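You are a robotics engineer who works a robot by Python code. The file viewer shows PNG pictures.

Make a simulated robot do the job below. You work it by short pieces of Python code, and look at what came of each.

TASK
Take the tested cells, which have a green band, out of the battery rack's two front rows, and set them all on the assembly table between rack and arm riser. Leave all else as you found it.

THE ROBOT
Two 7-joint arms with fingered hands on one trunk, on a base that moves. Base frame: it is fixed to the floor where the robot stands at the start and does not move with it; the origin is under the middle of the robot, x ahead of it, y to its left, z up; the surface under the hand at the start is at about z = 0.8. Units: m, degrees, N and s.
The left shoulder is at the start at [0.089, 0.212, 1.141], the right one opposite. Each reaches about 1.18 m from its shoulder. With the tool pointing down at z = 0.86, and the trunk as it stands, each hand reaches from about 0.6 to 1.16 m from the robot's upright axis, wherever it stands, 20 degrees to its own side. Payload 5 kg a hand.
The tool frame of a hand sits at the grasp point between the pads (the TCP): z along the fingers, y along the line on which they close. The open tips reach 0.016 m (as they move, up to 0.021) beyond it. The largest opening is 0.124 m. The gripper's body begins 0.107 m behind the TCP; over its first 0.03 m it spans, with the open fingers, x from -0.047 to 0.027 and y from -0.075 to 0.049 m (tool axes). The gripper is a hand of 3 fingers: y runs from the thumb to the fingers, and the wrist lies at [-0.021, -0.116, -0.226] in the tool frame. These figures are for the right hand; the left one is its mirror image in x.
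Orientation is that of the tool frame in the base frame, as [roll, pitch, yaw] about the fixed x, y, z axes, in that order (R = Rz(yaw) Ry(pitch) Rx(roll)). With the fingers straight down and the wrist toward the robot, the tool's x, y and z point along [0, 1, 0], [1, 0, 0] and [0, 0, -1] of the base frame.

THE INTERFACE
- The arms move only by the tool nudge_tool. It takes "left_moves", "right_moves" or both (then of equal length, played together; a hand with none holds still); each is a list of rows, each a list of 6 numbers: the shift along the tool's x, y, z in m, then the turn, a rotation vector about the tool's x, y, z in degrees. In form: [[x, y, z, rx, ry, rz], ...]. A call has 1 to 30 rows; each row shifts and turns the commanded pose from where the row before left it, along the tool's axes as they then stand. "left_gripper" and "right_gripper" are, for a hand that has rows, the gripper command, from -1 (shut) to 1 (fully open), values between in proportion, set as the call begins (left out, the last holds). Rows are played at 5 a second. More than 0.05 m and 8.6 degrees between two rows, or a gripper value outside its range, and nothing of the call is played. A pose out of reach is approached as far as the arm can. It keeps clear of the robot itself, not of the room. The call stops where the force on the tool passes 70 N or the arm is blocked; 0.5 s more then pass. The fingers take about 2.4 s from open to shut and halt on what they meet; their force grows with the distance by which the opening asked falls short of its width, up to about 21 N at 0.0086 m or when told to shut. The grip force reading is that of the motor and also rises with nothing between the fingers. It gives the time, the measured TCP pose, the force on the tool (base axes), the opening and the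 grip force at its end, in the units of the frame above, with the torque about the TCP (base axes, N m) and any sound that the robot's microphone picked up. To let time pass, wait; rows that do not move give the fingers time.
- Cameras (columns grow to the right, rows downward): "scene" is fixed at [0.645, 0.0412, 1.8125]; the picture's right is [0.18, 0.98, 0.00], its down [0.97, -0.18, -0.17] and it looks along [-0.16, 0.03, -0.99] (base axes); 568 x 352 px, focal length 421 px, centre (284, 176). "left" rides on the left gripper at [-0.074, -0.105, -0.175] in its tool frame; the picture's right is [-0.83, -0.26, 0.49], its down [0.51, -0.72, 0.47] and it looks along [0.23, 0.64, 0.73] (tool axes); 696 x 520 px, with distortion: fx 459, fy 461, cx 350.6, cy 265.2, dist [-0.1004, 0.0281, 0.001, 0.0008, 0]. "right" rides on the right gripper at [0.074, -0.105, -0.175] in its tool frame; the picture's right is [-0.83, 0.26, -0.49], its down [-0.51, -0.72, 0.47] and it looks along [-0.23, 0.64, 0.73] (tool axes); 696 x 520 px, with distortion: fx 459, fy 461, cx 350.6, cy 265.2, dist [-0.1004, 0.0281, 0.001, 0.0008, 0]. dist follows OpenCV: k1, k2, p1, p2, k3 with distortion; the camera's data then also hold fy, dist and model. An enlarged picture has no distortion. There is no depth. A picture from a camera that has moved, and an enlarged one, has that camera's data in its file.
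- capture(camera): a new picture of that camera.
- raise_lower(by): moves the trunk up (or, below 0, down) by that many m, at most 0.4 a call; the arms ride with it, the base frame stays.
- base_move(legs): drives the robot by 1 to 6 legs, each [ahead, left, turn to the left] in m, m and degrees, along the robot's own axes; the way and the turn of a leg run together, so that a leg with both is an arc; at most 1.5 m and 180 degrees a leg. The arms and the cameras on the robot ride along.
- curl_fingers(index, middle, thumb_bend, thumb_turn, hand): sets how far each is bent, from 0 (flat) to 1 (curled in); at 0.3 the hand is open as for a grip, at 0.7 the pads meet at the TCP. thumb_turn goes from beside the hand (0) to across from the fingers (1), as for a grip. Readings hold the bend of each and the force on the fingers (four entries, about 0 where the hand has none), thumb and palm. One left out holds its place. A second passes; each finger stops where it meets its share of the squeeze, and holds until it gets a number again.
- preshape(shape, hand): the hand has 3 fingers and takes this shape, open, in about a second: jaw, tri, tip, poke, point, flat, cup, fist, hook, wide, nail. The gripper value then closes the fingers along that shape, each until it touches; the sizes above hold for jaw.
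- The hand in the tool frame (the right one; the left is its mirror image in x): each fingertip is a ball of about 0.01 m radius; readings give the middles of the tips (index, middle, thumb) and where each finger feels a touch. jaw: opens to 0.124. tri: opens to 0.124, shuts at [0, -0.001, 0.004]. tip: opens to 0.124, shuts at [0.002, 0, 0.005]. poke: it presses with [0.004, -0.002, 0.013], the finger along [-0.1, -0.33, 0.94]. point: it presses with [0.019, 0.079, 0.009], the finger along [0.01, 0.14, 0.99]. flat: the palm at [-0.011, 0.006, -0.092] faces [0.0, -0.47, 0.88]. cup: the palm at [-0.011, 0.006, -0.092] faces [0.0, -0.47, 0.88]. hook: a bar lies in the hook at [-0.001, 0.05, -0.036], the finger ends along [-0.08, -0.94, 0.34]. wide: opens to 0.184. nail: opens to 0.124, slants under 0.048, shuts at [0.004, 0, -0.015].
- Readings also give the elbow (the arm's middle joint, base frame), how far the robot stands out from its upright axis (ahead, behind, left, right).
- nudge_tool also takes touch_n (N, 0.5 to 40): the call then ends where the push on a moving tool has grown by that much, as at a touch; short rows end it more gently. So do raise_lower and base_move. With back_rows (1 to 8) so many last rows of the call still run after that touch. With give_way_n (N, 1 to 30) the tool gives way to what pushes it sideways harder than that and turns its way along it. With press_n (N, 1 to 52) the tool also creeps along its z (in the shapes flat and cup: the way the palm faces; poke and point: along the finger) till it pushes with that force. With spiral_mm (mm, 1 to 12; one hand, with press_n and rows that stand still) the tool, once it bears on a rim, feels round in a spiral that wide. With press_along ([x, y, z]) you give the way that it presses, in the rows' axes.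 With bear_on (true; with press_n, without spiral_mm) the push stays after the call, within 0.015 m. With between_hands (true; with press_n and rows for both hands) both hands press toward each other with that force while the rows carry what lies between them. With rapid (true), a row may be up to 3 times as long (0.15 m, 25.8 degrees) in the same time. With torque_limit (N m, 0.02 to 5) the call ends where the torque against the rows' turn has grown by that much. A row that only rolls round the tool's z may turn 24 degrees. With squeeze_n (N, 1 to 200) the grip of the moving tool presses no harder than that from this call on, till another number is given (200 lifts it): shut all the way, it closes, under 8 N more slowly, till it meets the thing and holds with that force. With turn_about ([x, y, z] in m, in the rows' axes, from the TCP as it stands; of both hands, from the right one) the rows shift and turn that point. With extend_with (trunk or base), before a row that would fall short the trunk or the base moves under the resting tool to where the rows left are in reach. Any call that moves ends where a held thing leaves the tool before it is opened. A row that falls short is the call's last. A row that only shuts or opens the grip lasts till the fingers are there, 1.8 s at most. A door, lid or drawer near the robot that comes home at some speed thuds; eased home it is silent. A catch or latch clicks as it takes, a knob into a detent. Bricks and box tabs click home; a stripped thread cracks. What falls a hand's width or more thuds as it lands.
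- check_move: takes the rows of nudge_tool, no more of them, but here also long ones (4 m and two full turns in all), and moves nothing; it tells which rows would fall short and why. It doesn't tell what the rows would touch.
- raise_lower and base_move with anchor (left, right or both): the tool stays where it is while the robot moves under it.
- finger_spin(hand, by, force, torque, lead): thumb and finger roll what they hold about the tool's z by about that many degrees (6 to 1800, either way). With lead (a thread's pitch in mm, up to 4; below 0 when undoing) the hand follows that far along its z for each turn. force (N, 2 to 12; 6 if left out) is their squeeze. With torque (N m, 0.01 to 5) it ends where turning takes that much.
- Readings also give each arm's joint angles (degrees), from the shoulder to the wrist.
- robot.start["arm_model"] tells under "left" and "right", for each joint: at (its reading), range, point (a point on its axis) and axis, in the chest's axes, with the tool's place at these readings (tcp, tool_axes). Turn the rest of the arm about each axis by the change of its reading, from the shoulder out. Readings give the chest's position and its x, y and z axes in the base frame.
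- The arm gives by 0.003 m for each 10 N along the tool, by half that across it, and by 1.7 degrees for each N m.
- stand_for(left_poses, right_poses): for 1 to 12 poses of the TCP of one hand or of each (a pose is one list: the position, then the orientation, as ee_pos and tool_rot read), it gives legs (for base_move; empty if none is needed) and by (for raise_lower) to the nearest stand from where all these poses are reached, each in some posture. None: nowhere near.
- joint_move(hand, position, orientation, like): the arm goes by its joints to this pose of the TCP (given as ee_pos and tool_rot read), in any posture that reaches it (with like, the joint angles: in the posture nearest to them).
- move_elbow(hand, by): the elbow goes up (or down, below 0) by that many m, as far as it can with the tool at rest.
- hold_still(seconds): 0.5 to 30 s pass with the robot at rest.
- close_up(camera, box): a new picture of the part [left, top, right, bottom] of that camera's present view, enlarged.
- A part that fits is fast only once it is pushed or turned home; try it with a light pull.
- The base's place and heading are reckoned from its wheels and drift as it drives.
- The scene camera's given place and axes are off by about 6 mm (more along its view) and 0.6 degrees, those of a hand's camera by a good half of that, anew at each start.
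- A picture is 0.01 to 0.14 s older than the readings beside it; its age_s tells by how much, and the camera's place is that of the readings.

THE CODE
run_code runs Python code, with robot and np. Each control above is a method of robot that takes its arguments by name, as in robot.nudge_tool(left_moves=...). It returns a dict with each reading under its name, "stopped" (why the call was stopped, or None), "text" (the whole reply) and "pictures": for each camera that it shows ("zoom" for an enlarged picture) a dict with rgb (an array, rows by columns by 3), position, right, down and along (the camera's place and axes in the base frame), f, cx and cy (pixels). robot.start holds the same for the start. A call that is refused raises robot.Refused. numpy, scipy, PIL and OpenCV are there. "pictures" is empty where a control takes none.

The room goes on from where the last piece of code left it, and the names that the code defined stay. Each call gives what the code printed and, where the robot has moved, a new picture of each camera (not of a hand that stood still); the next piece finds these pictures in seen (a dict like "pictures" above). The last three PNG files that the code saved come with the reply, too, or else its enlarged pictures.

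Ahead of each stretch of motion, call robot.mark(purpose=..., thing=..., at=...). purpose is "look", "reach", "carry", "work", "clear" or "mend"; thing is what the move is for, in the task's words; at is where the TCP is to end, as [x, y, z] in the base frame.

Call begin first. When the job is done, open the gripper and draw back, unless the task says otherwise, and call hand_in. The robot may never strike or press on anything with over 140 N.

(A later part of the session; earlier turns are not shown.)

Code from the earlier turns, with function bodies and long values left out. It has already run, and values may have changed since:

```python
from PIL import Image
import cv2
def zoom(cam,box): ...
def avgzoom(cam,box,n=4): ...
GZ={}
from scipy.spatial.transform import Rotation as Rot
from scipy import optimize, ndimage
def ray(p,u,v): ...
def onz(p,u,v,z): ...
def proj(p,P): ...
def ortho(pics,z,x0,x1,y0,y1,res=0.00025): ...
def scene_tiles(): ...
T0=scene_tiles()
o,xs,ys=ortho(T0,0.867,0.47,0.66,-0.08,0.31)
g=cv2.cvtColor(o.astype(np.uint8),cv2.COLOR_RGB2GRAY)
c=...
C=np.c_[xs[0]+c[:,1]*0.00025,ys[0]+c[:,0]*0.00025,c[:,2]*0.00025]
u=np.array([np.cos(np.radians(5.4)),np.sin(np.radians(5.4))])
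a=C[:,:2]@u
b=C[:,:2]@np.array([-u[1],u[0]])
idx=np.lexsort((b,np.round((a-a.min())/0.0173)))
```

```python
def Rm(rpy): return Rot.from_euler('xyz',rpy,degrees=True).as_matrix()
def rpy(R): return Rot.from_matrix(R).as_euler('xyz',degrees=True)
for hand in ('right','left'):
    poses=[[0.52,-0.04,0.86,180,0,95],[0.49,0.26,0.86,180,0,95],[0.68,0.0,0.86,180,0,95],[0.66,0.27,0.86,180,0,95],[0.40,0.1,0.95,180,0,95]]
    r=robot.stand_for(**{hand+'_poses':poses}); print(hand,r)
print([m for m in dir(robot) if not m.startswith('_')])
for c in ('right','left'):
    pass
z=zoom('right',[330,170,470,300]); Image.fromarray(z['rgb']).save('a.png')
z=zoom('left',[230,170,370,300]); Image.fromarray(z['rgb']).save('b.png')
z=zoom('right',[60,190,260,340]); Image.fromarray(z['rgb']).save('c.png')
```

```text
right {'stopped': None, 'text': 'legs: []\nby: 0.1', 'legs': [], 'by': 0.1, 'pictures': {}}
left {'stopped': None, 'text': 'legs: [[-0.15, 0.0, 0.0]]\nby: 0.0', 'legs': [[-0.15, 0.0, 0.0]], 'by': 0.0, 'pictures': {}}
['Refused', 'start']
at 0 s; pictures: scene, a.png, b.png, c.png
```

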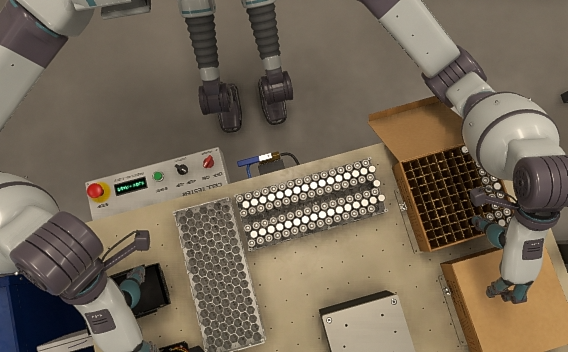

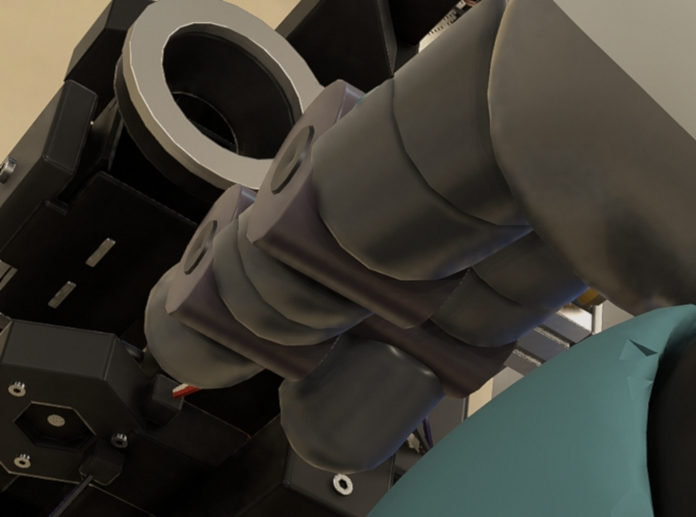

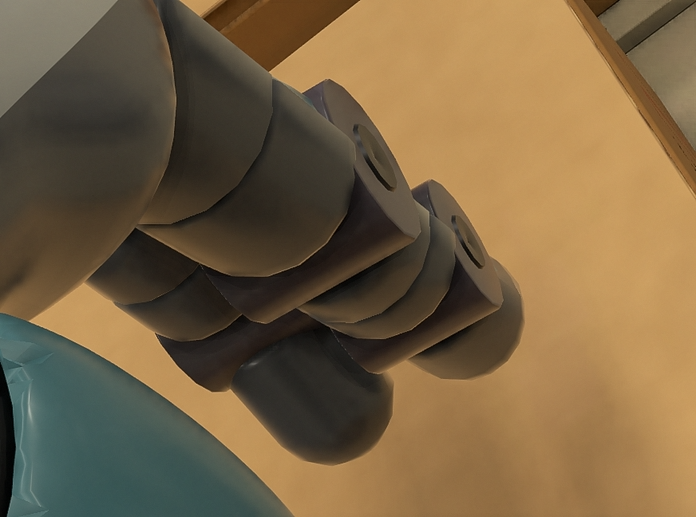

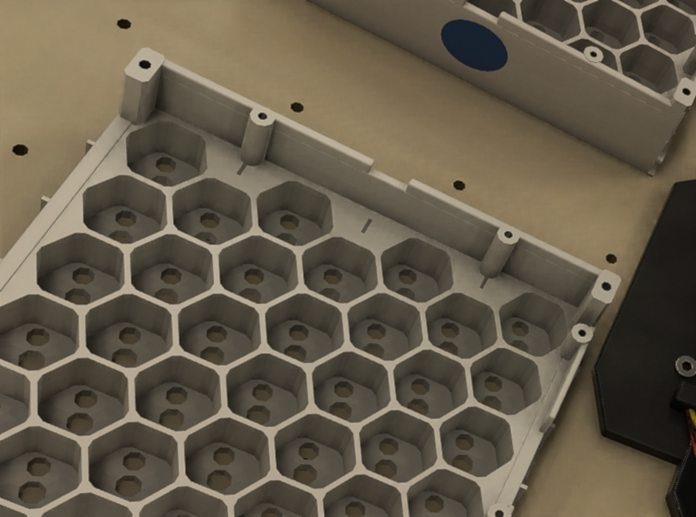

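```python
PSI=np.radians(5.7)
def Rtool(alpha,yaw=0.):
    # alpha: fingers lean forward; yaw about the vertical, from the rack's normal
    R0=np.array([[0,1,0],[1,0,0],[0,0,-1.]]).T
    return Rot.from_euler('z',PSI+np.radians(yaw)).as_matrix()@Rot.from_euler('y',-alpha,degrees=True).as_matrix()@R0
print(np.round(Rtool(35),3), rpy(Rtool(35)))
poses=[]
for al in (0,40):
  for p in ([0.52,-0.04,0.86],[0.49,0.26,0.86],[0.70,0.0,0.85],[0.68,0.27,0.85],[0.42,-0.04,0.93],[0.42,0.26,0.93]):
    poses.append(list(p)+list(rpy(Rtool(al))))
print(robot.stand_for(right_poses=poses)['text']); print(robot.stand_for(left_poses=poses)['text'])
AM=robot.start['arm_model']
def fk(hand,q):
    m=AM[hand]; Rr=np.eye(3); t=np.zeros(3); pts=[]
    for i in range(7):
        a=np.array(m['axis'][i]); a/=np.linalg.norm(a); p=np.array(m['point'][i])
        pts.append(Rr@p+t)
        Ri=Rot.from_rotvec(a*np.radians(q[i]-m['at'][i])).as_matrix(); ti=p-Ri@p
        t=Rr@ti+t; Rr=Rr@Ri
    return Rr@np.array(m['tcp'])+t, Rr@np.array(m['tool_axes']).T, np.array(pts)
CH=np.array(robot.start['chest axes']).T; CP=np.array(robot.start['chest position'])
def ik(hand,P,R,q0,base=(0,0,0)):
    cp=CP+np.array(base); lo,hi=np.array(AM[hand]['range']).T
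    def f(q):
        p,r,_=fk(hand,q); return np.r_[(CH@p+cp-P)*100,Rot.from_matrix((CH@r).T@R).as_rotvec()*20,(q-q0)*0.002]
    s=optimize.least_squares(f,np.clip(q0,lo+1,hi-1),bounds=(lo,hi)); 
    return s.x,np.linalg.norm(s.fun[:6]),CH@fk(hand,s.x)[2][3]+cp
for hand,base in (('right',(-0.25,0.15,0)),('right',(-0.32,0.2,0)),('left',(-0.3,-0.05,0))):
    print(hand,base); q=np.array(AM[hand]['at'])
    for p in poses[6:]:
        qq,e,el=ik(hand,np.array(p[:3]),Rm(p[3:]),q,base); print(np.round(p[:3],2),np.round(qq),round(e,3),np.round(el,2))
```

```text
[[-0.099  0.815  0.571]
 [ 0.995  0.081  0.057]
 [ 0.     0.574 -0.819]] [145.    0.   95.7]
legs: []
by: 0.2
legs: [[0.0, -0.075, 0.0]]
by: 0.2
right (-0.25, 0.15, 0)
[ 0.52 -0.04  0.86] [  43.   17.   -4.  124. -164.   55. -172.] 1.808 [-0.05 -0.2   0.7 ]
[0.49 0.26 0.86] [ 145.    4. -137.  118. -164.   85.  -40.] 0.009 [ 0.29 -0.07  1.29]
[0.7  0.   0.85] [  63.   15.  -13.   96. -164.   45. -172.] 2.233 [ 0.1  -0.18  0.75]
[0.68 0.27 0.85] [ 142.    0. -143.   90. -164.   61.  -41.] 0.013 [ 0.3  -0.04  1.27]
[ 0.42 -0.04  0.93] [  40.   15.    0.  141. -164.   69. -172.] 1.488 [-0.07 -0.19  0.69]
[0.42 0.26 0.93] [ 141.   14. -122.  129. -164.   96.  -55.] 0.007 [ 0.29 -0.14  1.26]
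right (-0.32, 0.2, 0)
[ 0.52 -0.04  0.86] [  50.   19.   -4.  115. -164.   51. -172.] 0.494 [-0.07 -0.17  0.72]
[0.49 0.26 0.86] [ 151.    3. -147.  112. -164.   74.  -33.] 0.479 [ 0.21 -0.01  1.33]
[0.7  0.   0.85] [  69.   16.  -14.   84. -164.   39. -172.] 0.882 [ 0.07 -0.14  0.79]
[0.68 0.27 0.85] [ 142.    1. -147.   81. -164.   51.  -40.] 0.56 [ 0.23 -0.    1.26]
[ 0.42 -0.04  0.93] [  46.   18.    1.  132. -164.   65. -172.] 0.127 [-0.1  -0.16  0.7 ]
[0.42 0.26 0.93] [ 152.   14. -135.  125. -164.   82.  -45.] 0.013 [ 0.2  -0.1   1.34]
left (-0.3, -0.05, 0)
[ 0.52 -0.04  0.86] [ 58.   9. -35. 113. -28. -70.  43.] 0.002 [0.02 0.22 0.72]
[0.49 0.26 0.86] [ 43.  18.   2. 122.   4. -55.  15.] 0.001 [-0.1   0.31  0.7 ]
[0.7  0.   0.85] [ 70.   4. -25.  86. -23. -52.  39.] 0.002 [0.1  0.18 0.78]
[0.68 0.27 0.85] [ 63.  16.  -4.  92.   3. -44.  14.] 0.001 [0.05 0.29 0.76]
[ 0.42 -0.04  0.93] [ 59.  12. -39. 129. -28. -85.  40.] 0.002 [0.02 0.23 0.73]
[0.42 0.26 0.93] [ 42.  21.   4. 134.   7. -67.  17.] 0.001 [-0.11  0.34  0.71]
at 0 s; pictures: scene
```

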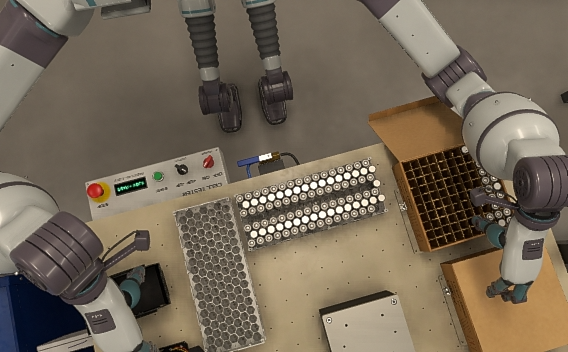

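```python
def show(r,hand='left'):
    print('t',r.get('time'),'stopped',r.get('stopped'))
    for k in ('ee_pos','tool_rot','ft_force','ft_torque','width','grasp_force','bend','finger forces','fingertips','joint angles','elbow'):
        print(' ',k,r.get(hand+'_'+k))
robot.mark(purpose='reach',thing='tested cells in the battery rack',at=[0.44,0.385,0.945])
r=robot.base_move(legs=[[-0.30,-0.05,0]]); print(r['text']); last=r
```

```text
time: 2.7
left_ee_pos: [0.4348, 0.3836, 0.9448]
left_tool_rot: [-179.9, 0.0, 89.9]
left_ft_force: [-0.3, 0.4, -0.1]
left_ft_torque: [0.02, -0.01, 0.01]
left_width: 0.1234
left_grasp_force: 0.1
left_shape: jaw
left_bend: [0.3, 0.3, 0.3, 0.97]
left_finger forces: [0.0, 0.0, 0.1, 0.1, 0.0, 0.1]
left_fingertips: [[-0.0084, 0.0713, 0.0037], [0.0156, 0.0707, 0.0051], [0.0003, -0.0714, 0.0017]]
left_joint angles: [66.7, 38.2, 3.1, 109.6, 39.6, -103.6, 9.9]
left_elbow: [0.0222, 0.4598, 0.8479]
right_ee_pos: [0.4133, -0.2846, 1.0256]
right_tool_rot: [-180.0, 0.1, 90.0]
right_ft_force: [1.1, -0.6, -0.3]
right_ft_torque: [0.01, 0.0, -0.01]
right_width: 0.1236
right_grasp_force: 0.1
right_shape: jaw
right_bend: [0.3, 0.3, 0.3, 0.97]
right_finger forces: [0.0, 0.1, 0.0, 0.0, 0.0, 0.0]
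right_fingertips: [[0.0093, 0.0713, 0.0044], [-0.0157, 0.0726, 0.0048], [-0.0003, -0.0722, 0.0018]]
right_joint angles: [99.7, 52.6, -45.6, 119.4, -122.7, 97.3, -129.3]
right_elbow: [0.0773, -0.6236, 1.0392]
trunk travel left (down, up): [-0.333, 0.231]
robot x, y, heading: [-0.3039, -0.0489, -0.1]
stands out: [0.836, 0.288, 0.595, 0.671]
chest position: [-0.2338, -0.0503, 1.1509]
chest axes: [[0.8346, -0.0013, -0.5509], [0.0015, 1.0, -0.0001], [0.5509, -0.0007, 0.8346]]
at 3 s; pictures: scene, right, left
```

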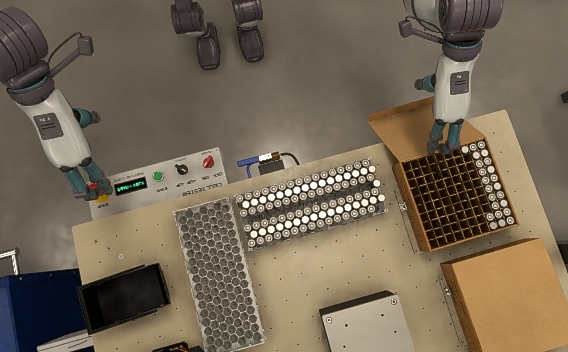

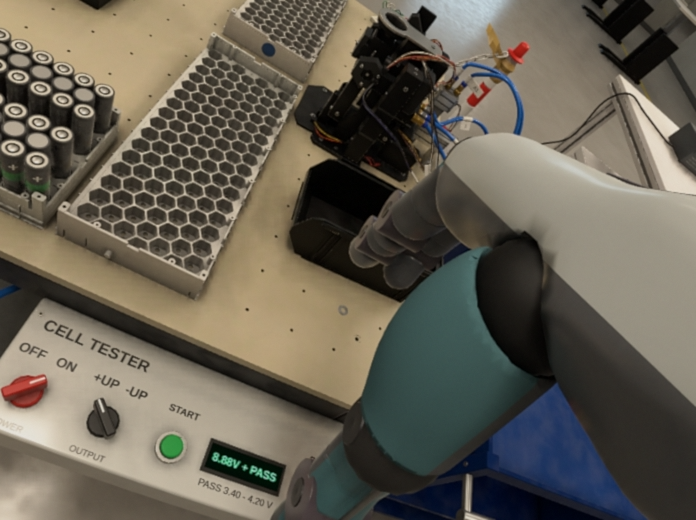

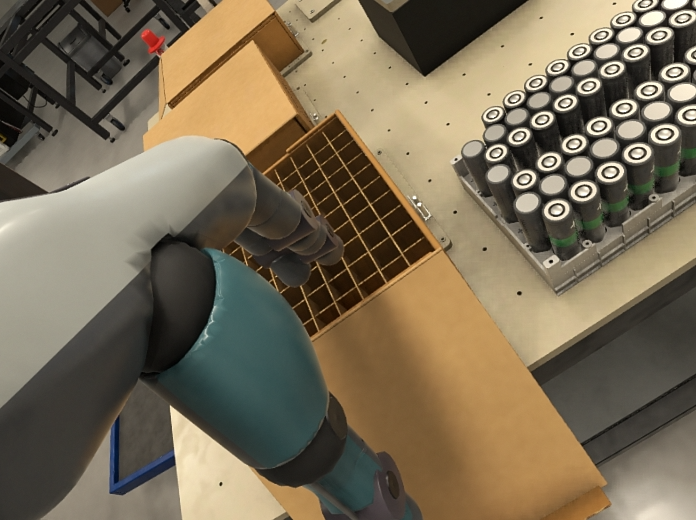

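```python
def save(z,n,k=1.5):
    im=Image.fromarray(np.clip(z['rgb'],0,255).astype(np.uint8)); im.resize((int(im.width*k),int(im.height*k)),Image.LANCZOS).save(n+'.png')
L1=zoom('left',[470,110,696,300]); save(L1,'a',1.7)
R1=zoom('right',[0,90,170,250]); save(R1,'b',1.7)
L1b=zoom('left',[500,170,640,295]); save(L1b,'c',1.7)
seen1=dict(seen)
```

```text
at 3 s; pictures: a.png, b.png, c.png
```

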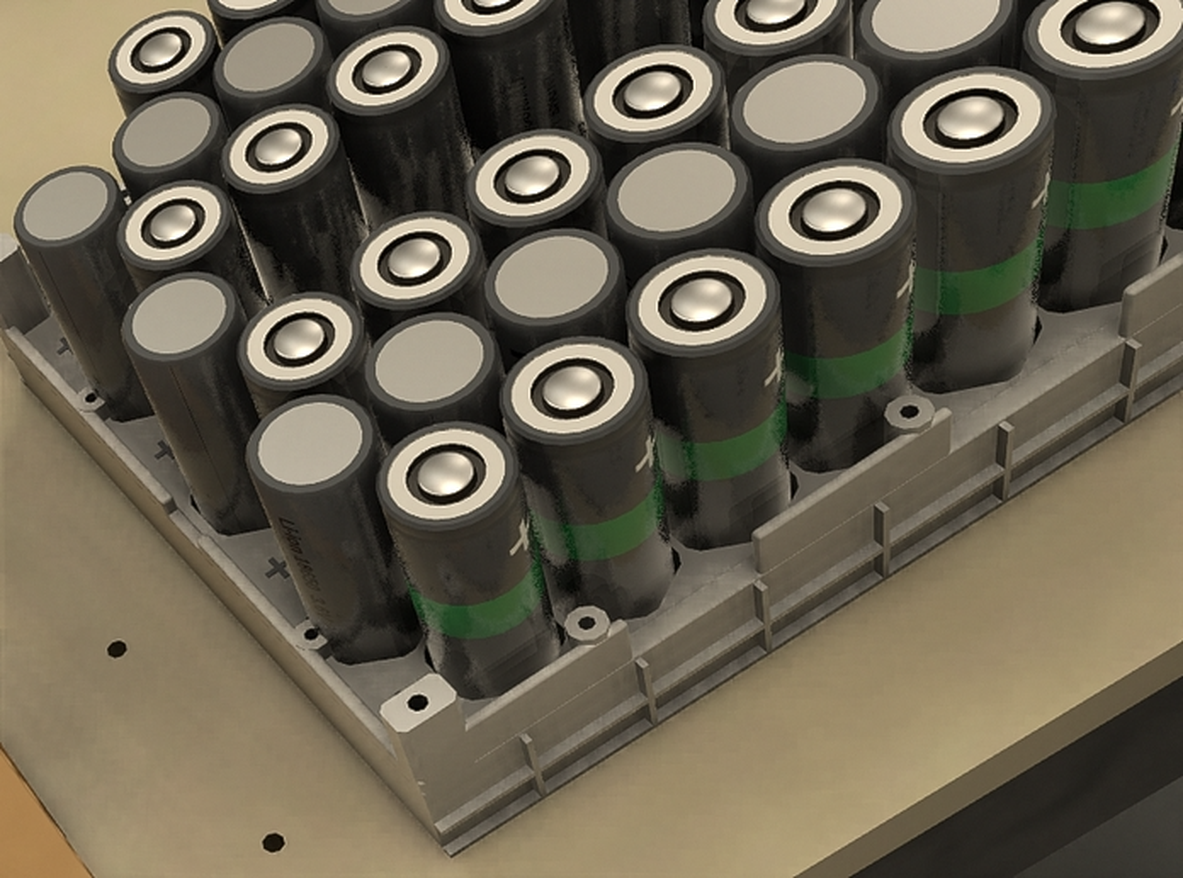

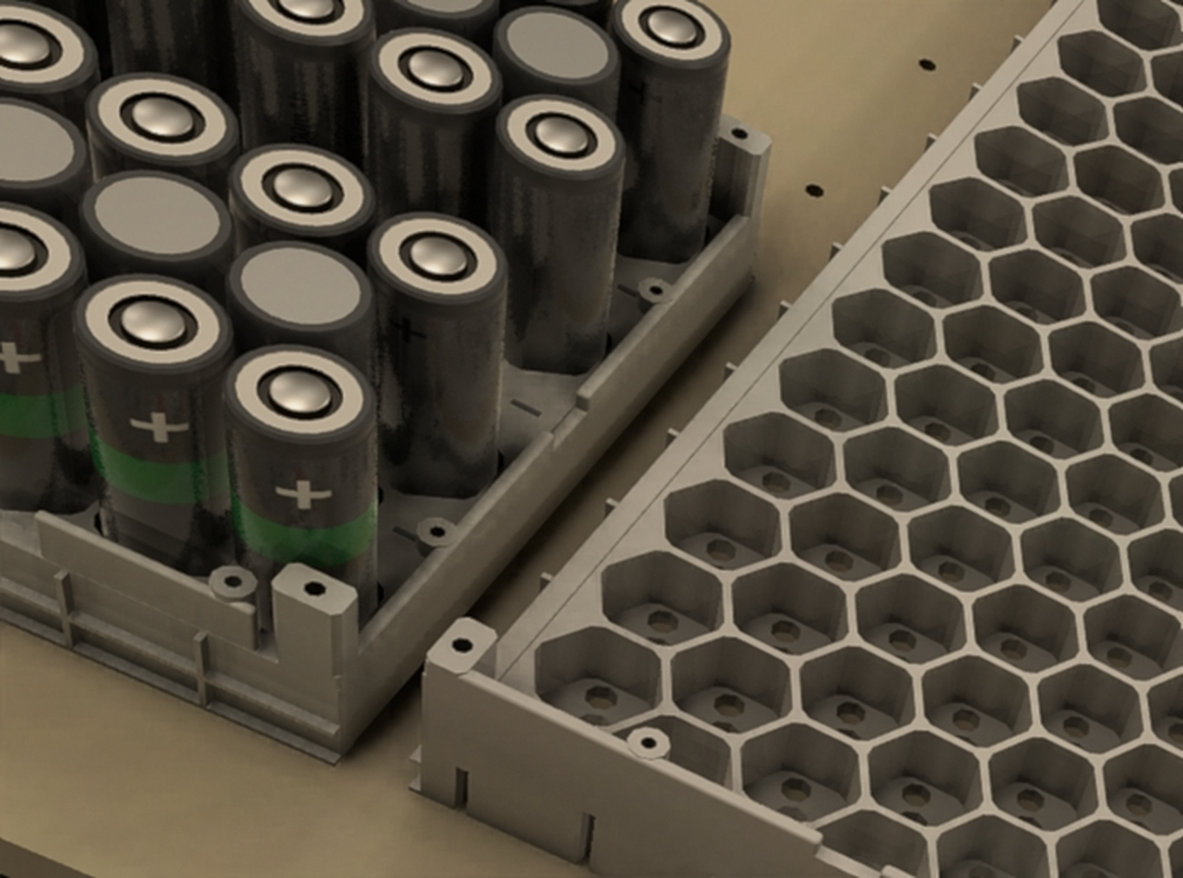

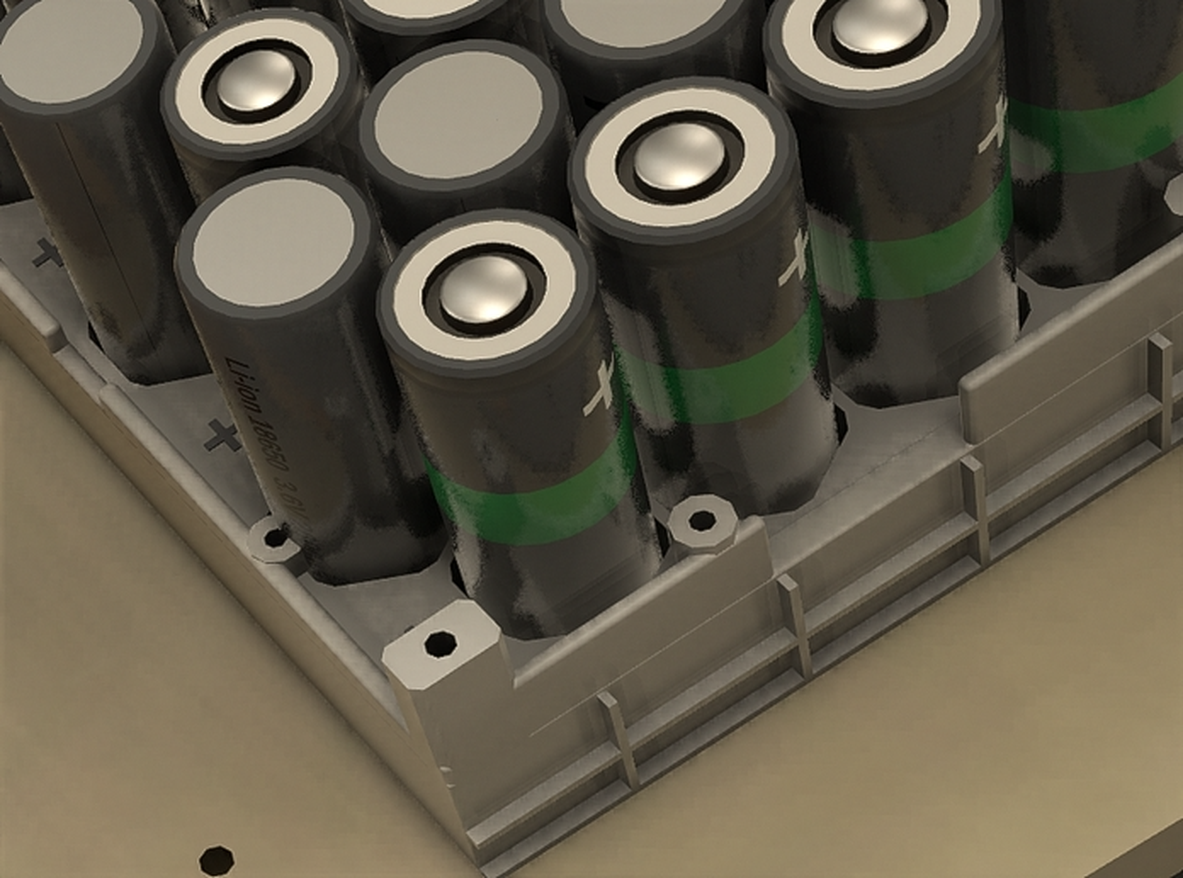

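```python
PIT=0.020
def latt(r,k,pit=None):
    pit=pit or PIT
    return np.array([(r-1)*pit*np.sqrt(3)/2,((k-1)+(0.5 if r%2==0 else 0))*pit])
present={(r,k) for r in range(1,8) for k in range(1,17) if not(r==4 and k<16) and (r,k)!=(7,16)}
LAT=dict(x=0.5200,y=-0.0378,psi=np.radians(5.5),z=0.865,dz=0.0,pit=0.020)
def cellP(r,k,L=None):
    L=L or LAT; a,b=latt(r,k,L['pit']); c,s=np.cos(L['psi']),np.sin(L['psi'])
    return np.array([L['x']+c*a-s*b,L['y']+s*a+c*b,L['z']+(L['dz'] if r%2==0 else 0)])
def sample(p,P):
    uv=proj(p,P.reshape(-1,3))-0.5
    g=p['rgb'].astype(np.float32).mean(2) if 'g' not in p else p['g']; p['g']=g
    h,w=g.shape; ok=(uv[:,0]>1)&(uv[:,0]<w-2)&(uv[:,1]>1)&(uv[:,1]<h-2)
    return ndimage.map_coordinates(g,[uv[:,1],uv[:,0]],order=1,mode='nearest').reshape(P.shape[:-1]),ok.reshape(P.shape[:-1])
TH=np.linspace(0,2*np.pi,48,endpoint=False); DIR=np.c_[np.cos(TH),np.sin(TH),0*TH]
def find_disc(p,P0,search=0.006,rad=0.0073):
    # light disc with a dark rim, on a level plane through P0
    s=np.arange(-search,search+1e-9,0.0005); G=np.stack(np.meshgrid(s,s,[0],indexing='ij'),-1).reshape(-1,3)+P0
    a,ok=sample(p,G[:,None]+DIR*(rad-0.0008)); b,ok2=sample(p,G[:,None]+DIR*(rad+0.0008))
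    sc=np.percentile(np.log(a+10)-np.log(b+10),25,axis=1); i=np.argmax(sc); c=G[i].copy()
    if not(ok[i].all() and ok2[i].all()) or sc[i]<0.2: return None
    for it in range(2):
        rr=np.arange(rad-0.0013,rad+0.0013,0.00005)
        v,_=sample(p,c+DIR[:,None]*rr[None,:,None]); hi=v[:,:8].mean(1); lo=v[:,-8:].mean(1)
        fr=np.clip((v-lo[:,None])/np.maximum(hi-lo,1)[:,None],0,1).mean(1); re=rr[0]+fr*(rr[-1]-rr[0])
        A=np.c_[np.ones(48),DIR[:,:2]]; good=(hi-lo)>10
        if good.sum()<30: return None
        f=optimize.least_squares(lambda x:(A[good]@x-re[good])*1000,[rad,0,0],loss='soft_l1',f_scale=0.1)
        c[:2]+=f.x[1:]
    rms=np.sqrt(np.mean(f.fun**2))
    return c,f.x[0],rms
def observe(p,cam=lambda p:p,cells=None,search=0.006,maxrms=0.2):
    q=cam(p); obs=[]
    for rk in sorted(cells or present):
        P=cellP(*rk); uv=proj(q,P)[0]; h,w=p['rgb'].shape[:2]
        if (P-q['position'])@q['along']<0.03 or not(0<uv[0]<w and 0<uv[1]<h): continue
        d=find_disc(q,P,search)
        if d and d[2]<maxrms: obs.append((rk,proj(q,d[0])[0],d[0]-P,d[1],d[2]))
    return obs
for n,p in (('L',L1),('R',R1)):
    o,xs,ys=ortho([p],0.865,0.47,0.66,-0.08,0.31,0.0004)
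    o=o.astype(np.uint8).copy()
    for rk in present:
        P=cellP(*rk); cv2.circle(o,(int((P[1]-ys[0])/0.0004),int((P[0]-xs[0])/0.0004)),3,(255,0,0),-1)
    Image.fromarray(o).save(n+'.png')
```

```text
at 3 s; pictures: L.png, R.png
```

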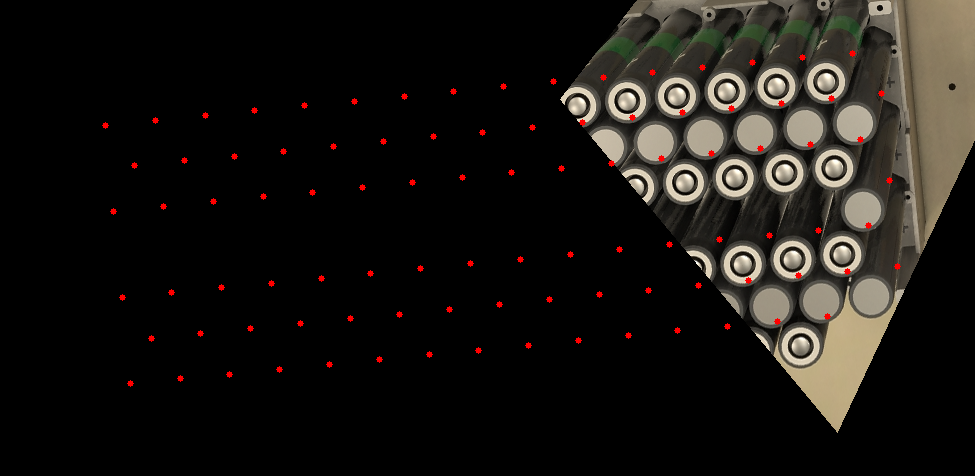

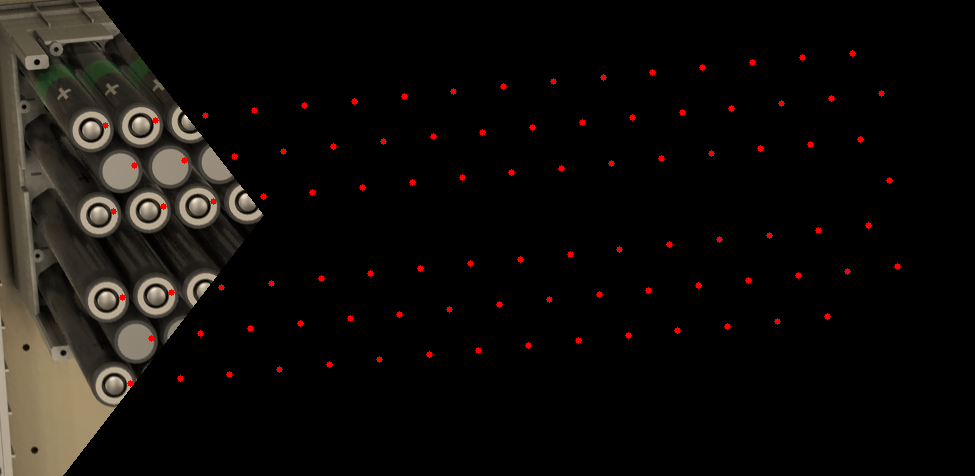

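```python
def shifted(d):
    def f(p):
        q=dict(p); q['position']=np.array(p['position'])-np.array(d); return q
    return f
OBS=[]  # (camera name, picture geometry, [(rk,uv)])
def geo(p): return {k:v for k,v in p.items() if k not in('rgb','g')}
def add(name,p,cam,**kw):
    ob=observe(p,cam,**kw); OBS.append((name,geo(p),[(o[0],o[1]) for o in ob]))
    print(name,len(ob),'mean offset mm',np.round(np.mean([o[2] for o in ob],0)*1000,2),'rad',np.round(np.mean([o[3] for o in ob])*1000,2),'rms',np.round(np.mean([o[4] for o in ob]),3)); return ob
for t in T0: add('scene',t,shifted([0,0,0]),search=0.003)
add('left',L1,shifted([0.012,-0.011,0]),search=0.005); add('right',R1,shifted([0.002,-0.006,0]),search=0.005)
CAL={c:np.zeros(6) for c in ('scene','left','right')}
def corr(p,e):
    B=np.array([p['right'],p['down'],p['along']],float).T
    U,_,Vt=np.linalg.svd(B); B=U@Vt
    B2=B@Rot.from_rotvec(e[3:]).as_matrix(); q=dict(p)
    q['position']=np.array(p['position'])+B@e[:3]; q['right'],q['down'],q['along']=B2.T; return q
def cam(name): return lambda p:corr(p,CAL[name])
SIG={'scene':np.r_[0.007,0.007,0.010,[np.radians(0.5)]*3],'left':np.r_[[0.0025]*3,[np.radians(0.25)]*3],'right':np.r_[[0.0025]*3,[np.radians(0.25)]*3]}
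EXTRA=[]
def bundle(verbose=True):
    global LAT
    keys=['x','y','psi','z','dz','pit']; n=len(OBS)
    def unpack(x): return dict(zip(keys,x[:6])),{c:x[6+6*i:12+6*i] for i,c in enumerate(CAL)}
    def f(x):
        L,Cc=unpack(x); res=[]
        for name,p,ob in OBS:
            if not ob: continue
            q=corr(p,Cc[name]); P=np.array([cellP(*o[0],L) for o in ob]); uv=np.array([o[1] for o in ob])
            d=(P-q['position'])@q['along']; res.append(((proj(q,P)-uv)*d[:,None]/p['f']/0.0003).ravel())
        for c in Cc: res.append(Cc[c]/SIG[c])
        res.append([(L['pit']-0.02)/0.0002,L['dz']/0.001])
        for e in EXTRA: res.append(e(L,Cc))
        return np.concatenate(res)
    x0=np.r_[[LAT[k] for k in keys],np.concatenate(list(CAL.values()))]
    s=optimize.least_squares(f,x0,x_scale=0.001,loss='soft_l1',f_scale=2)
    L,Cc=unpack(s.x); LAT.update(L); CAL.update(Cc); sd=np.sqrt(np.diag(np.linalg.inv(s.jac.T@s.jac)))
    if verbose:
        print({k:round(float(v),5) for k,v in L.items()},'psi deg',np.degrees(L['psi']),'sd mm',np.round(sd[:6]*1000,2),'rms',np.sqrt(np.mean(s.fun**2)))
        for c in Cc: print(c,np.round(Cc[c][:3]*1000,1),np.round(np.degrees(Cc[c][3:]),2))
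bundle()
```

```text
scene 45 mean offset mm [-0.22 -0.32  0.  ] rad 7.52 rms 0.044
scene 26 mean offset mm [-0.28 -0.31  0.  ] rad 7.53 rms 0.04
scene 35 mean offset mm [-0.09 -0.65  0.  ] rad 7.51 rms 0.04
scene 30 mean offset mm [-0.21 -0.66  0.  ] rad 7.53 rms 0.042
scene 48 mean offset mm [-0.13 -0.57  0.  ] rad 7.53 rms 0.045
left 22 mean offset mm [-0.4   0.29  0.  ] rad 7.46 rms 0.035
right 10 mean offset mm [-0.3  -0.09  0.  ] rad 7.46 rms 0.037
{'x': 0.52474, 'y': -0.04434, 'psi': 0.09155, 'z': 0.86629, 'dz': 0.00053, 'pit': 0.01981} psi deg 5.245272455750409 sd mm [2.32 2.15 3.26 2.86 0.14 0.12] rms 0.3530531322246691
scene [-1.1  6.4  3.2] [ 0.01 -0.29  0.26]
left [ 0.2  2.3 -1.4] [-0.13  0.07  0.21]
right [ 0.9 -1.3  0.9] [0.15 0.14 0.03]
at 3 s; pictures: none, as the robot has not moved
```

```python
robot.mark(purpose='reach',thing='first tested cell of the front row',at=[0.52,-0.05,0.86])
r=robot.preshape(shape='tip',hand='left'); show(r); last=r
```

```text
t 3.6 stopped None
  ee_pos [0.4343, 0.3835, 0.9453]
  tool_rot [-179.9, 0.0, 89.9]
  ft_force [-0.6, 0.4, -0.3]
  ft_torque [0.0, 0.0, -0.01]
  width 0.1162
  grasp_force 0.1
  bend [0.31, 0.91, 0.3, 0.97]
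  finger forces [0.1, 0.1, 0.0, 0.0, 0.0, 0.0]
  fingertips [[0.0001, 0.0712, 0.0029], [0.0135, -0.0037, -0.0524], [0.0003, -0.0714, 0.0017]]
  joint angles [66.7, 38.2, 3.1, 109.6, 39.6, -103.6, 10.0]
  elbow [0.0222, 0.4598, 0.8479]
at 4 s; pictures: scene, left
```

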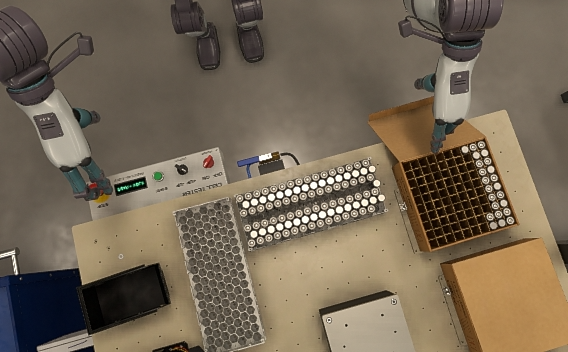

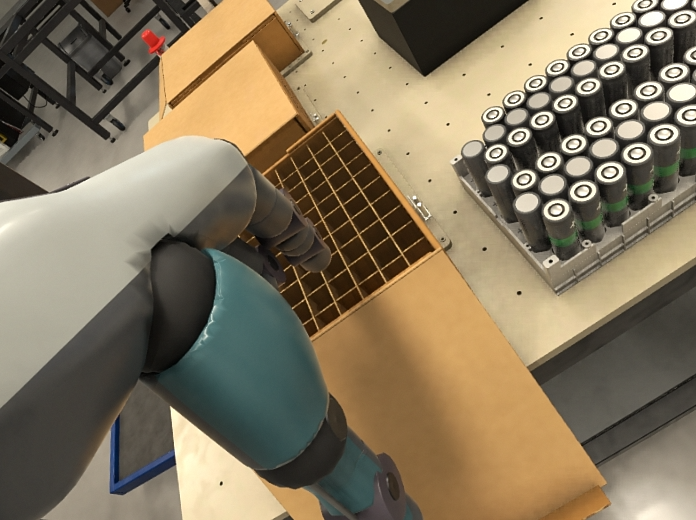

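```python
PSI=LAT['psi']
CH=np.array(last['chest axes']).T; CP=np.array(last['chest position'])
def Rt(yaw,lean=0.,alpha=0.):
    # yaw from the rack's normal; lean about the closing axis (hand toward the open side)
    R0=np.array([[0,1,0],[1,0,0],[0,0,-1.]]).T
    return Rot.from_euler('z',LAT['psi']+np.radians(yaw)).as_matrix()@R0@Rot.from_euler('y',lean,degrees=True).as_matrix()@Rot.from_euler('x',-alpha,degrees=True).as_matrix()
print(np.round(Rt(-60,15),2))
q=np.array(last['left_joint angles'])
for yaw,lean in ((-60,0),(-60,15),(-90,15)):
  print(yaw,lean)
  for p in ([0.52,-0.05,0.86],[0.49,0.26,0.86],[0.72,0.09,0.86],[0.70,0.27,0.86],[0.52,-0.05,0.95],[0.49,0.26,0.95]):
    qq,e,el=ik('left',np.array(p),Rt(yaw,lean),q); print(p,np.round(qq),round(e,3),np.round(el,2))
def pose(r=None,hand='left'):
    r=r or last; return np.array(r[hand+'_ee_pos']),Rm(r[hand+'_tool_rot'])
def rows_from(P,R,poses):
    rows=[]
    for p,r in poses:
        rows.append(list(map(float,np.r_[R.T@(p-P),np.degrees(Rot.from_matrix(R.T@r).as_rotvec())]))); P,R=p,r
    return rows
def lerp(a,b,t):
    return a[0]+(b[0]-a[0])*t, a[1]@Rot.from_rotvec(Rot.from_matrix(a[1].T@b[1]).as_rotvec()*t).as_matrix()
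def seg(a,b,step=0.04,ang=7.5,n=None):
    n=n or max(1,int(np.ceil(max(np.linalg.norm(b[0]-a[0])/step,np.degrees(Rot.from_matrix(a[1].T@b[1]).magnitude())/ang)-1e-6)))
    return [lerp(a,b,(i+1)/n) for i in range(n)]
def play(poses,g=None,**kw):
    global last
    rows=rows_from(*pose(),poses)
    if g is not None: kw['left_gripper']=float(g)
    last=robot.nudge_tool(left_moves=rows,**kw); return last
# riser and table
z=zoom('scene',[300,270,420,352]); save(z,'a',2); RZ=z
z=zoom('left',[330,0,560,120]); save(z,'b',1.6); RL=z
```

```text
[[ 0.79  0.58  0.21]
 [ 0.56 -0.82  0.15]
 [ 0.26  0.   -0.97]]
-60 0
[0.52, -0.05, 0.86] [ 79.  10. -24.  91.  45. -94. -19.] 0.001 [0.15 0.23 0.84]
[0.49, 0.26, 0.86] [  72.   29.   -5.   92.   60. -100.  -36.] 0.001 [0.07 0.39 0.84]
[0.72, 0.09, 0.86] [101.   7. -12.  40.  43. -83. -50.] 0.003 [0.24 0.21 0.99]
[0.7, 0.27, 0.86] [102.  17.  -8.  37.  47. -87. -60.] 0.004 [0.22 0.3  1.  ]
[0.52, -0.05, 0.95] [  86.    9.  -22.   91.   47. -100.  -15.] 0.001 [0.18 0.22 0.88]
[0.49, 0.26, 0.95] [  80.   29.   -5.   92.   62. -107.  -32.] 0.001 [0.11 0.39 0.88]
-60 15
[0.52, -0.05, 0.86] [ 78.  13. -31.  98.  35. -89. -19.] 0.0 [0.14 0.25 0.83]
[0.49, 0.26, 0.86] [ 68.  33.  -9. 102.  54. -90. -38.] 0.001 [0.04 0.42 0.83]
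[0.72, 0.09, 0.86] [ 94.  10. -20.  58.  40. -77. -46.] 0.002 [0.21 0.23 0.94]
[0.7, 0.27, 0.86] [ 92.  21. -13.  58.  47. -81. -57.] 0.002 [0.19 0.32 0.94]
[0.52, -0.05, 0.95] [ 86.  12. -29.  99.  38. -96. -17.] 0.0 [0.18 0.24 0.88]
[0.49, 0.26, 0.95] [ 76.  33.  -8. 102.  56. -98. -35.] 0.001 [0.08 0.42 0.87]
-90 15
[0.52, -0.05, 0.86] [ 80.  12. -25.  91.  54. -93. -50.] 0.001 [0.15 0.24 0.84]
[0.49, 0.26, 0.86] [  72.   30.   -5.   92.   68. -102.  -68.] 0.001 [0.07 0.4  0.84]
[0.72, 0.09, 0.86] [101.   7. -12.  39.  49. -86. -83.] 0.004 [0.24 0.21 1.  ]
[0.7, 0.27, 0.86] [102.  17.  -8.  36.  52. -92. -94.] 0.005 [0.22 0.3  1.01]
[0.52, -0.05, 0.95] [ 87.  10. -24.  91.  56. -99. -46.] 0.001 [0.18 0.23 0.88]
[0.49, 0.26, 0.95] [  80.   30.   -5.   92.   70. -108.  -63.] 0.001 [0.11 0.39 0.88]
at 6 s; pictures: a.png, b.png
```

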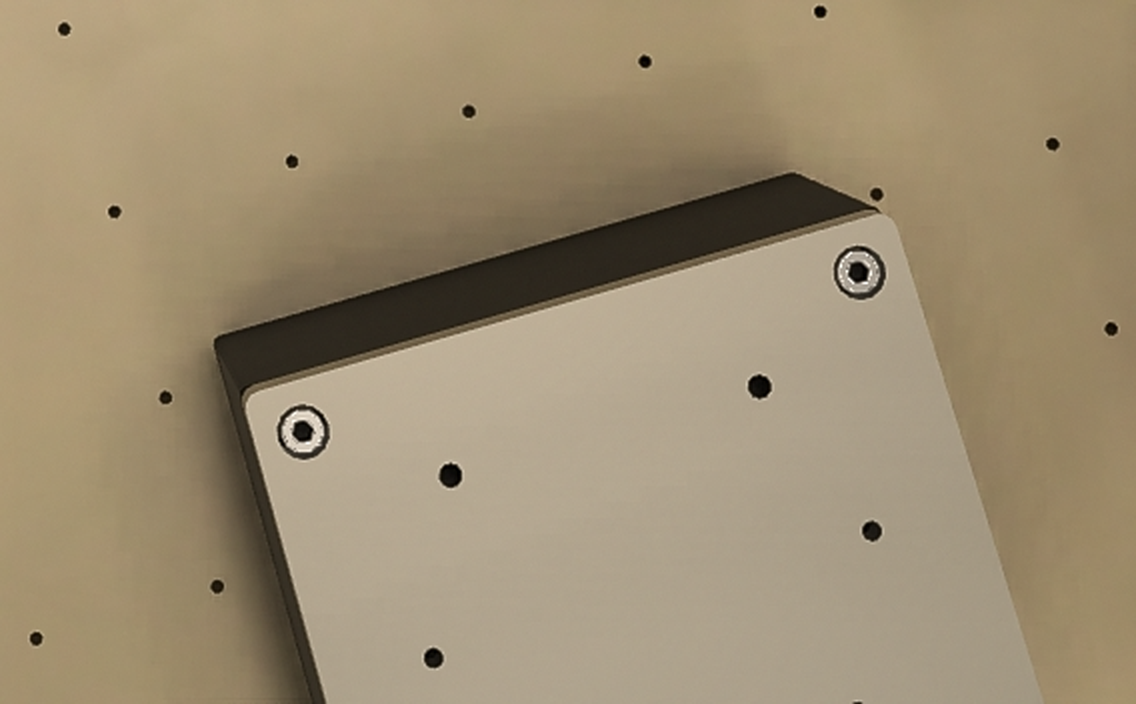

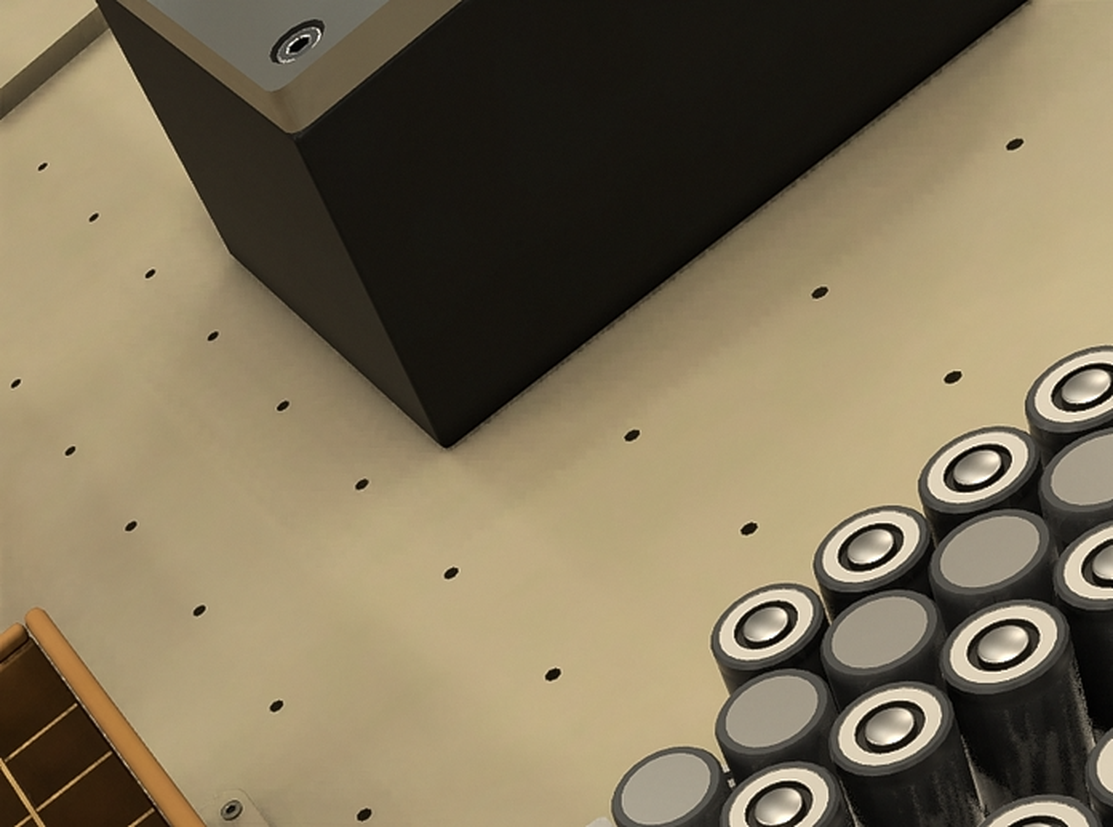

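```python
def tri(views):
    A=np.zeros((3,3)); b=np.zeros(3)
    for p,u,v in views:
        d=ray(p,u,v); M=np.eye(3)-np.outer(d,d); A+=M; b+=M@np.array(p['position'])
    X=np.linalg.solve(A,b); return X,[np.round(np.linalg.norm(np.cross(ray(p,u,v),X-p['position']))*1000,2) for p,u,v in views]
s=cam('scene')(RZ); l=cam('left')(RL)
print('riser foot',tri([(s,795/2,172/2),(l,446/1.6,447/1.6)]))
print('riser screw',tri([(s,858/2,272/2),(l,297/1.6,44/1.6)]))
print('hole',tri([(s,820/2,12/2),(l,749/1.6,528/1.6)]),tri([(s,1052/2,144/2),(l,451/1.6,573/1.6)]))
print('riser right foot',onz(s,214/2,340/2,0.8))
robot.mark(purpose='reach',thing='first tested cell of the front row',at=[0.47,0.17,0.94])
r=play(seg(pose(),(np.array([0.455,0.19,0.94]),Rt(-30,5)),step=0.035),g=-0.55); show(r)
```

```text
riser foot (array([0.78927477, 0.24925872, 0.8004647 ]), [np.float64(0.44), np.float64(0.44)])
riser screw (array([0.80198162, 0.23929043, 0.89606396]), [np.float64(0.59), np.float64(0.59)])
hole (array([0.73504922, 0.23635693, 0.79234097]), [np.float64(32.91), np.float64(32.91)]) (array([0.78509018, 0.29142439, 0.78858054]), [np.float64(31.09), np.float64(31.09)])
riser right foot [0.80335285 0.08607065 0.8       ]
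t 7.6 stopped None
  ee_pos [0.4542, 0.1872, 0.9387]
  tool_rot [179.9, -5.4, 65.4]
  ft_force [0.0, 1.3, 0.0]
  ft_torque [-0.04, 0.02, -0.03]
  width 0.0375
  grasp_force 5.3
  bend [0.59, 0.93, 0.56, 1.0]
  finger forces [0.0, 0.0, 0.0, 0.0, 0.0, 0.0]
  fingertips [[-0.001, 0.0255, 0.0053], [0.0133, -0.0037, -0.0565], [0.0, -0.0307, 0.0033]]
  joint angles [74.7, 31.9, -15.7, 112.7, 43.2, -101.1, 5.0]
  elbow [0.083, 0.409, 0.8571]
at 8 s; pictures: scene, left
```

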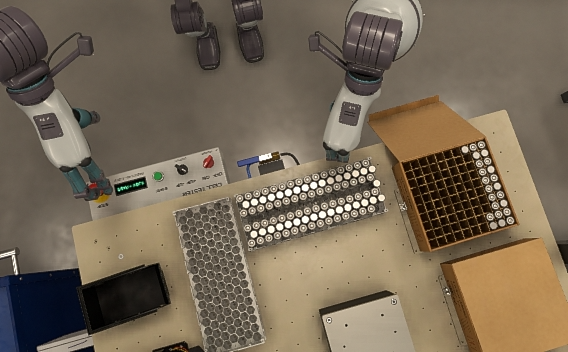

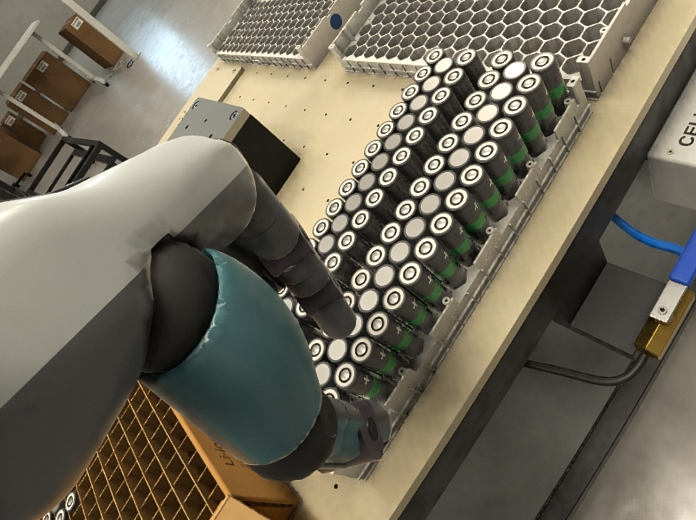

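```python
A=zoom('left',[400,35,620,200]); B=zoom('left',[340,150,560,315]); Cc=zoom('left',[280,260,480,420])
save(A,'a',1.6); save(B,'b',1.6); save(Cc,'c',1.6)
for p in (A,B,Cc): add('left',p,cam('left'),search=0.004)
bundle()
V2=[A,B,Cc]
```

```text
left 30 mean offset mm [0.49 0.84 0.  ] rad 7.44 rms 0.058
left 25 mean offset mm [0.45 0.83 0.  ] rad 7.43 rms 0.047
left 8 mean offset mm [0.39 0.69 0.  ] rad 7.46 rms 0.041
{'x': 0.52525, 'y': -0.04394, 'psi': 0.09177, 'z': 0.86735, 'dz': 0.00051, 'pit': 0.01975} psi deg 5.257822901593455 sd mm [2.16 1.65 2.72 2.12 0.09 0.07] rms 0.344308150826357
scene [-0.9  6.8  5.1] [ 0.   -0.29  0.24]
left [ 0.3  0.9 -1.4] [-0.15  0.06  0.22]
right [ 0.6 -2.4  1.4] [0.17 0.13 0.04]
at 8 s; pictures: a.png, b.png, c.png
```

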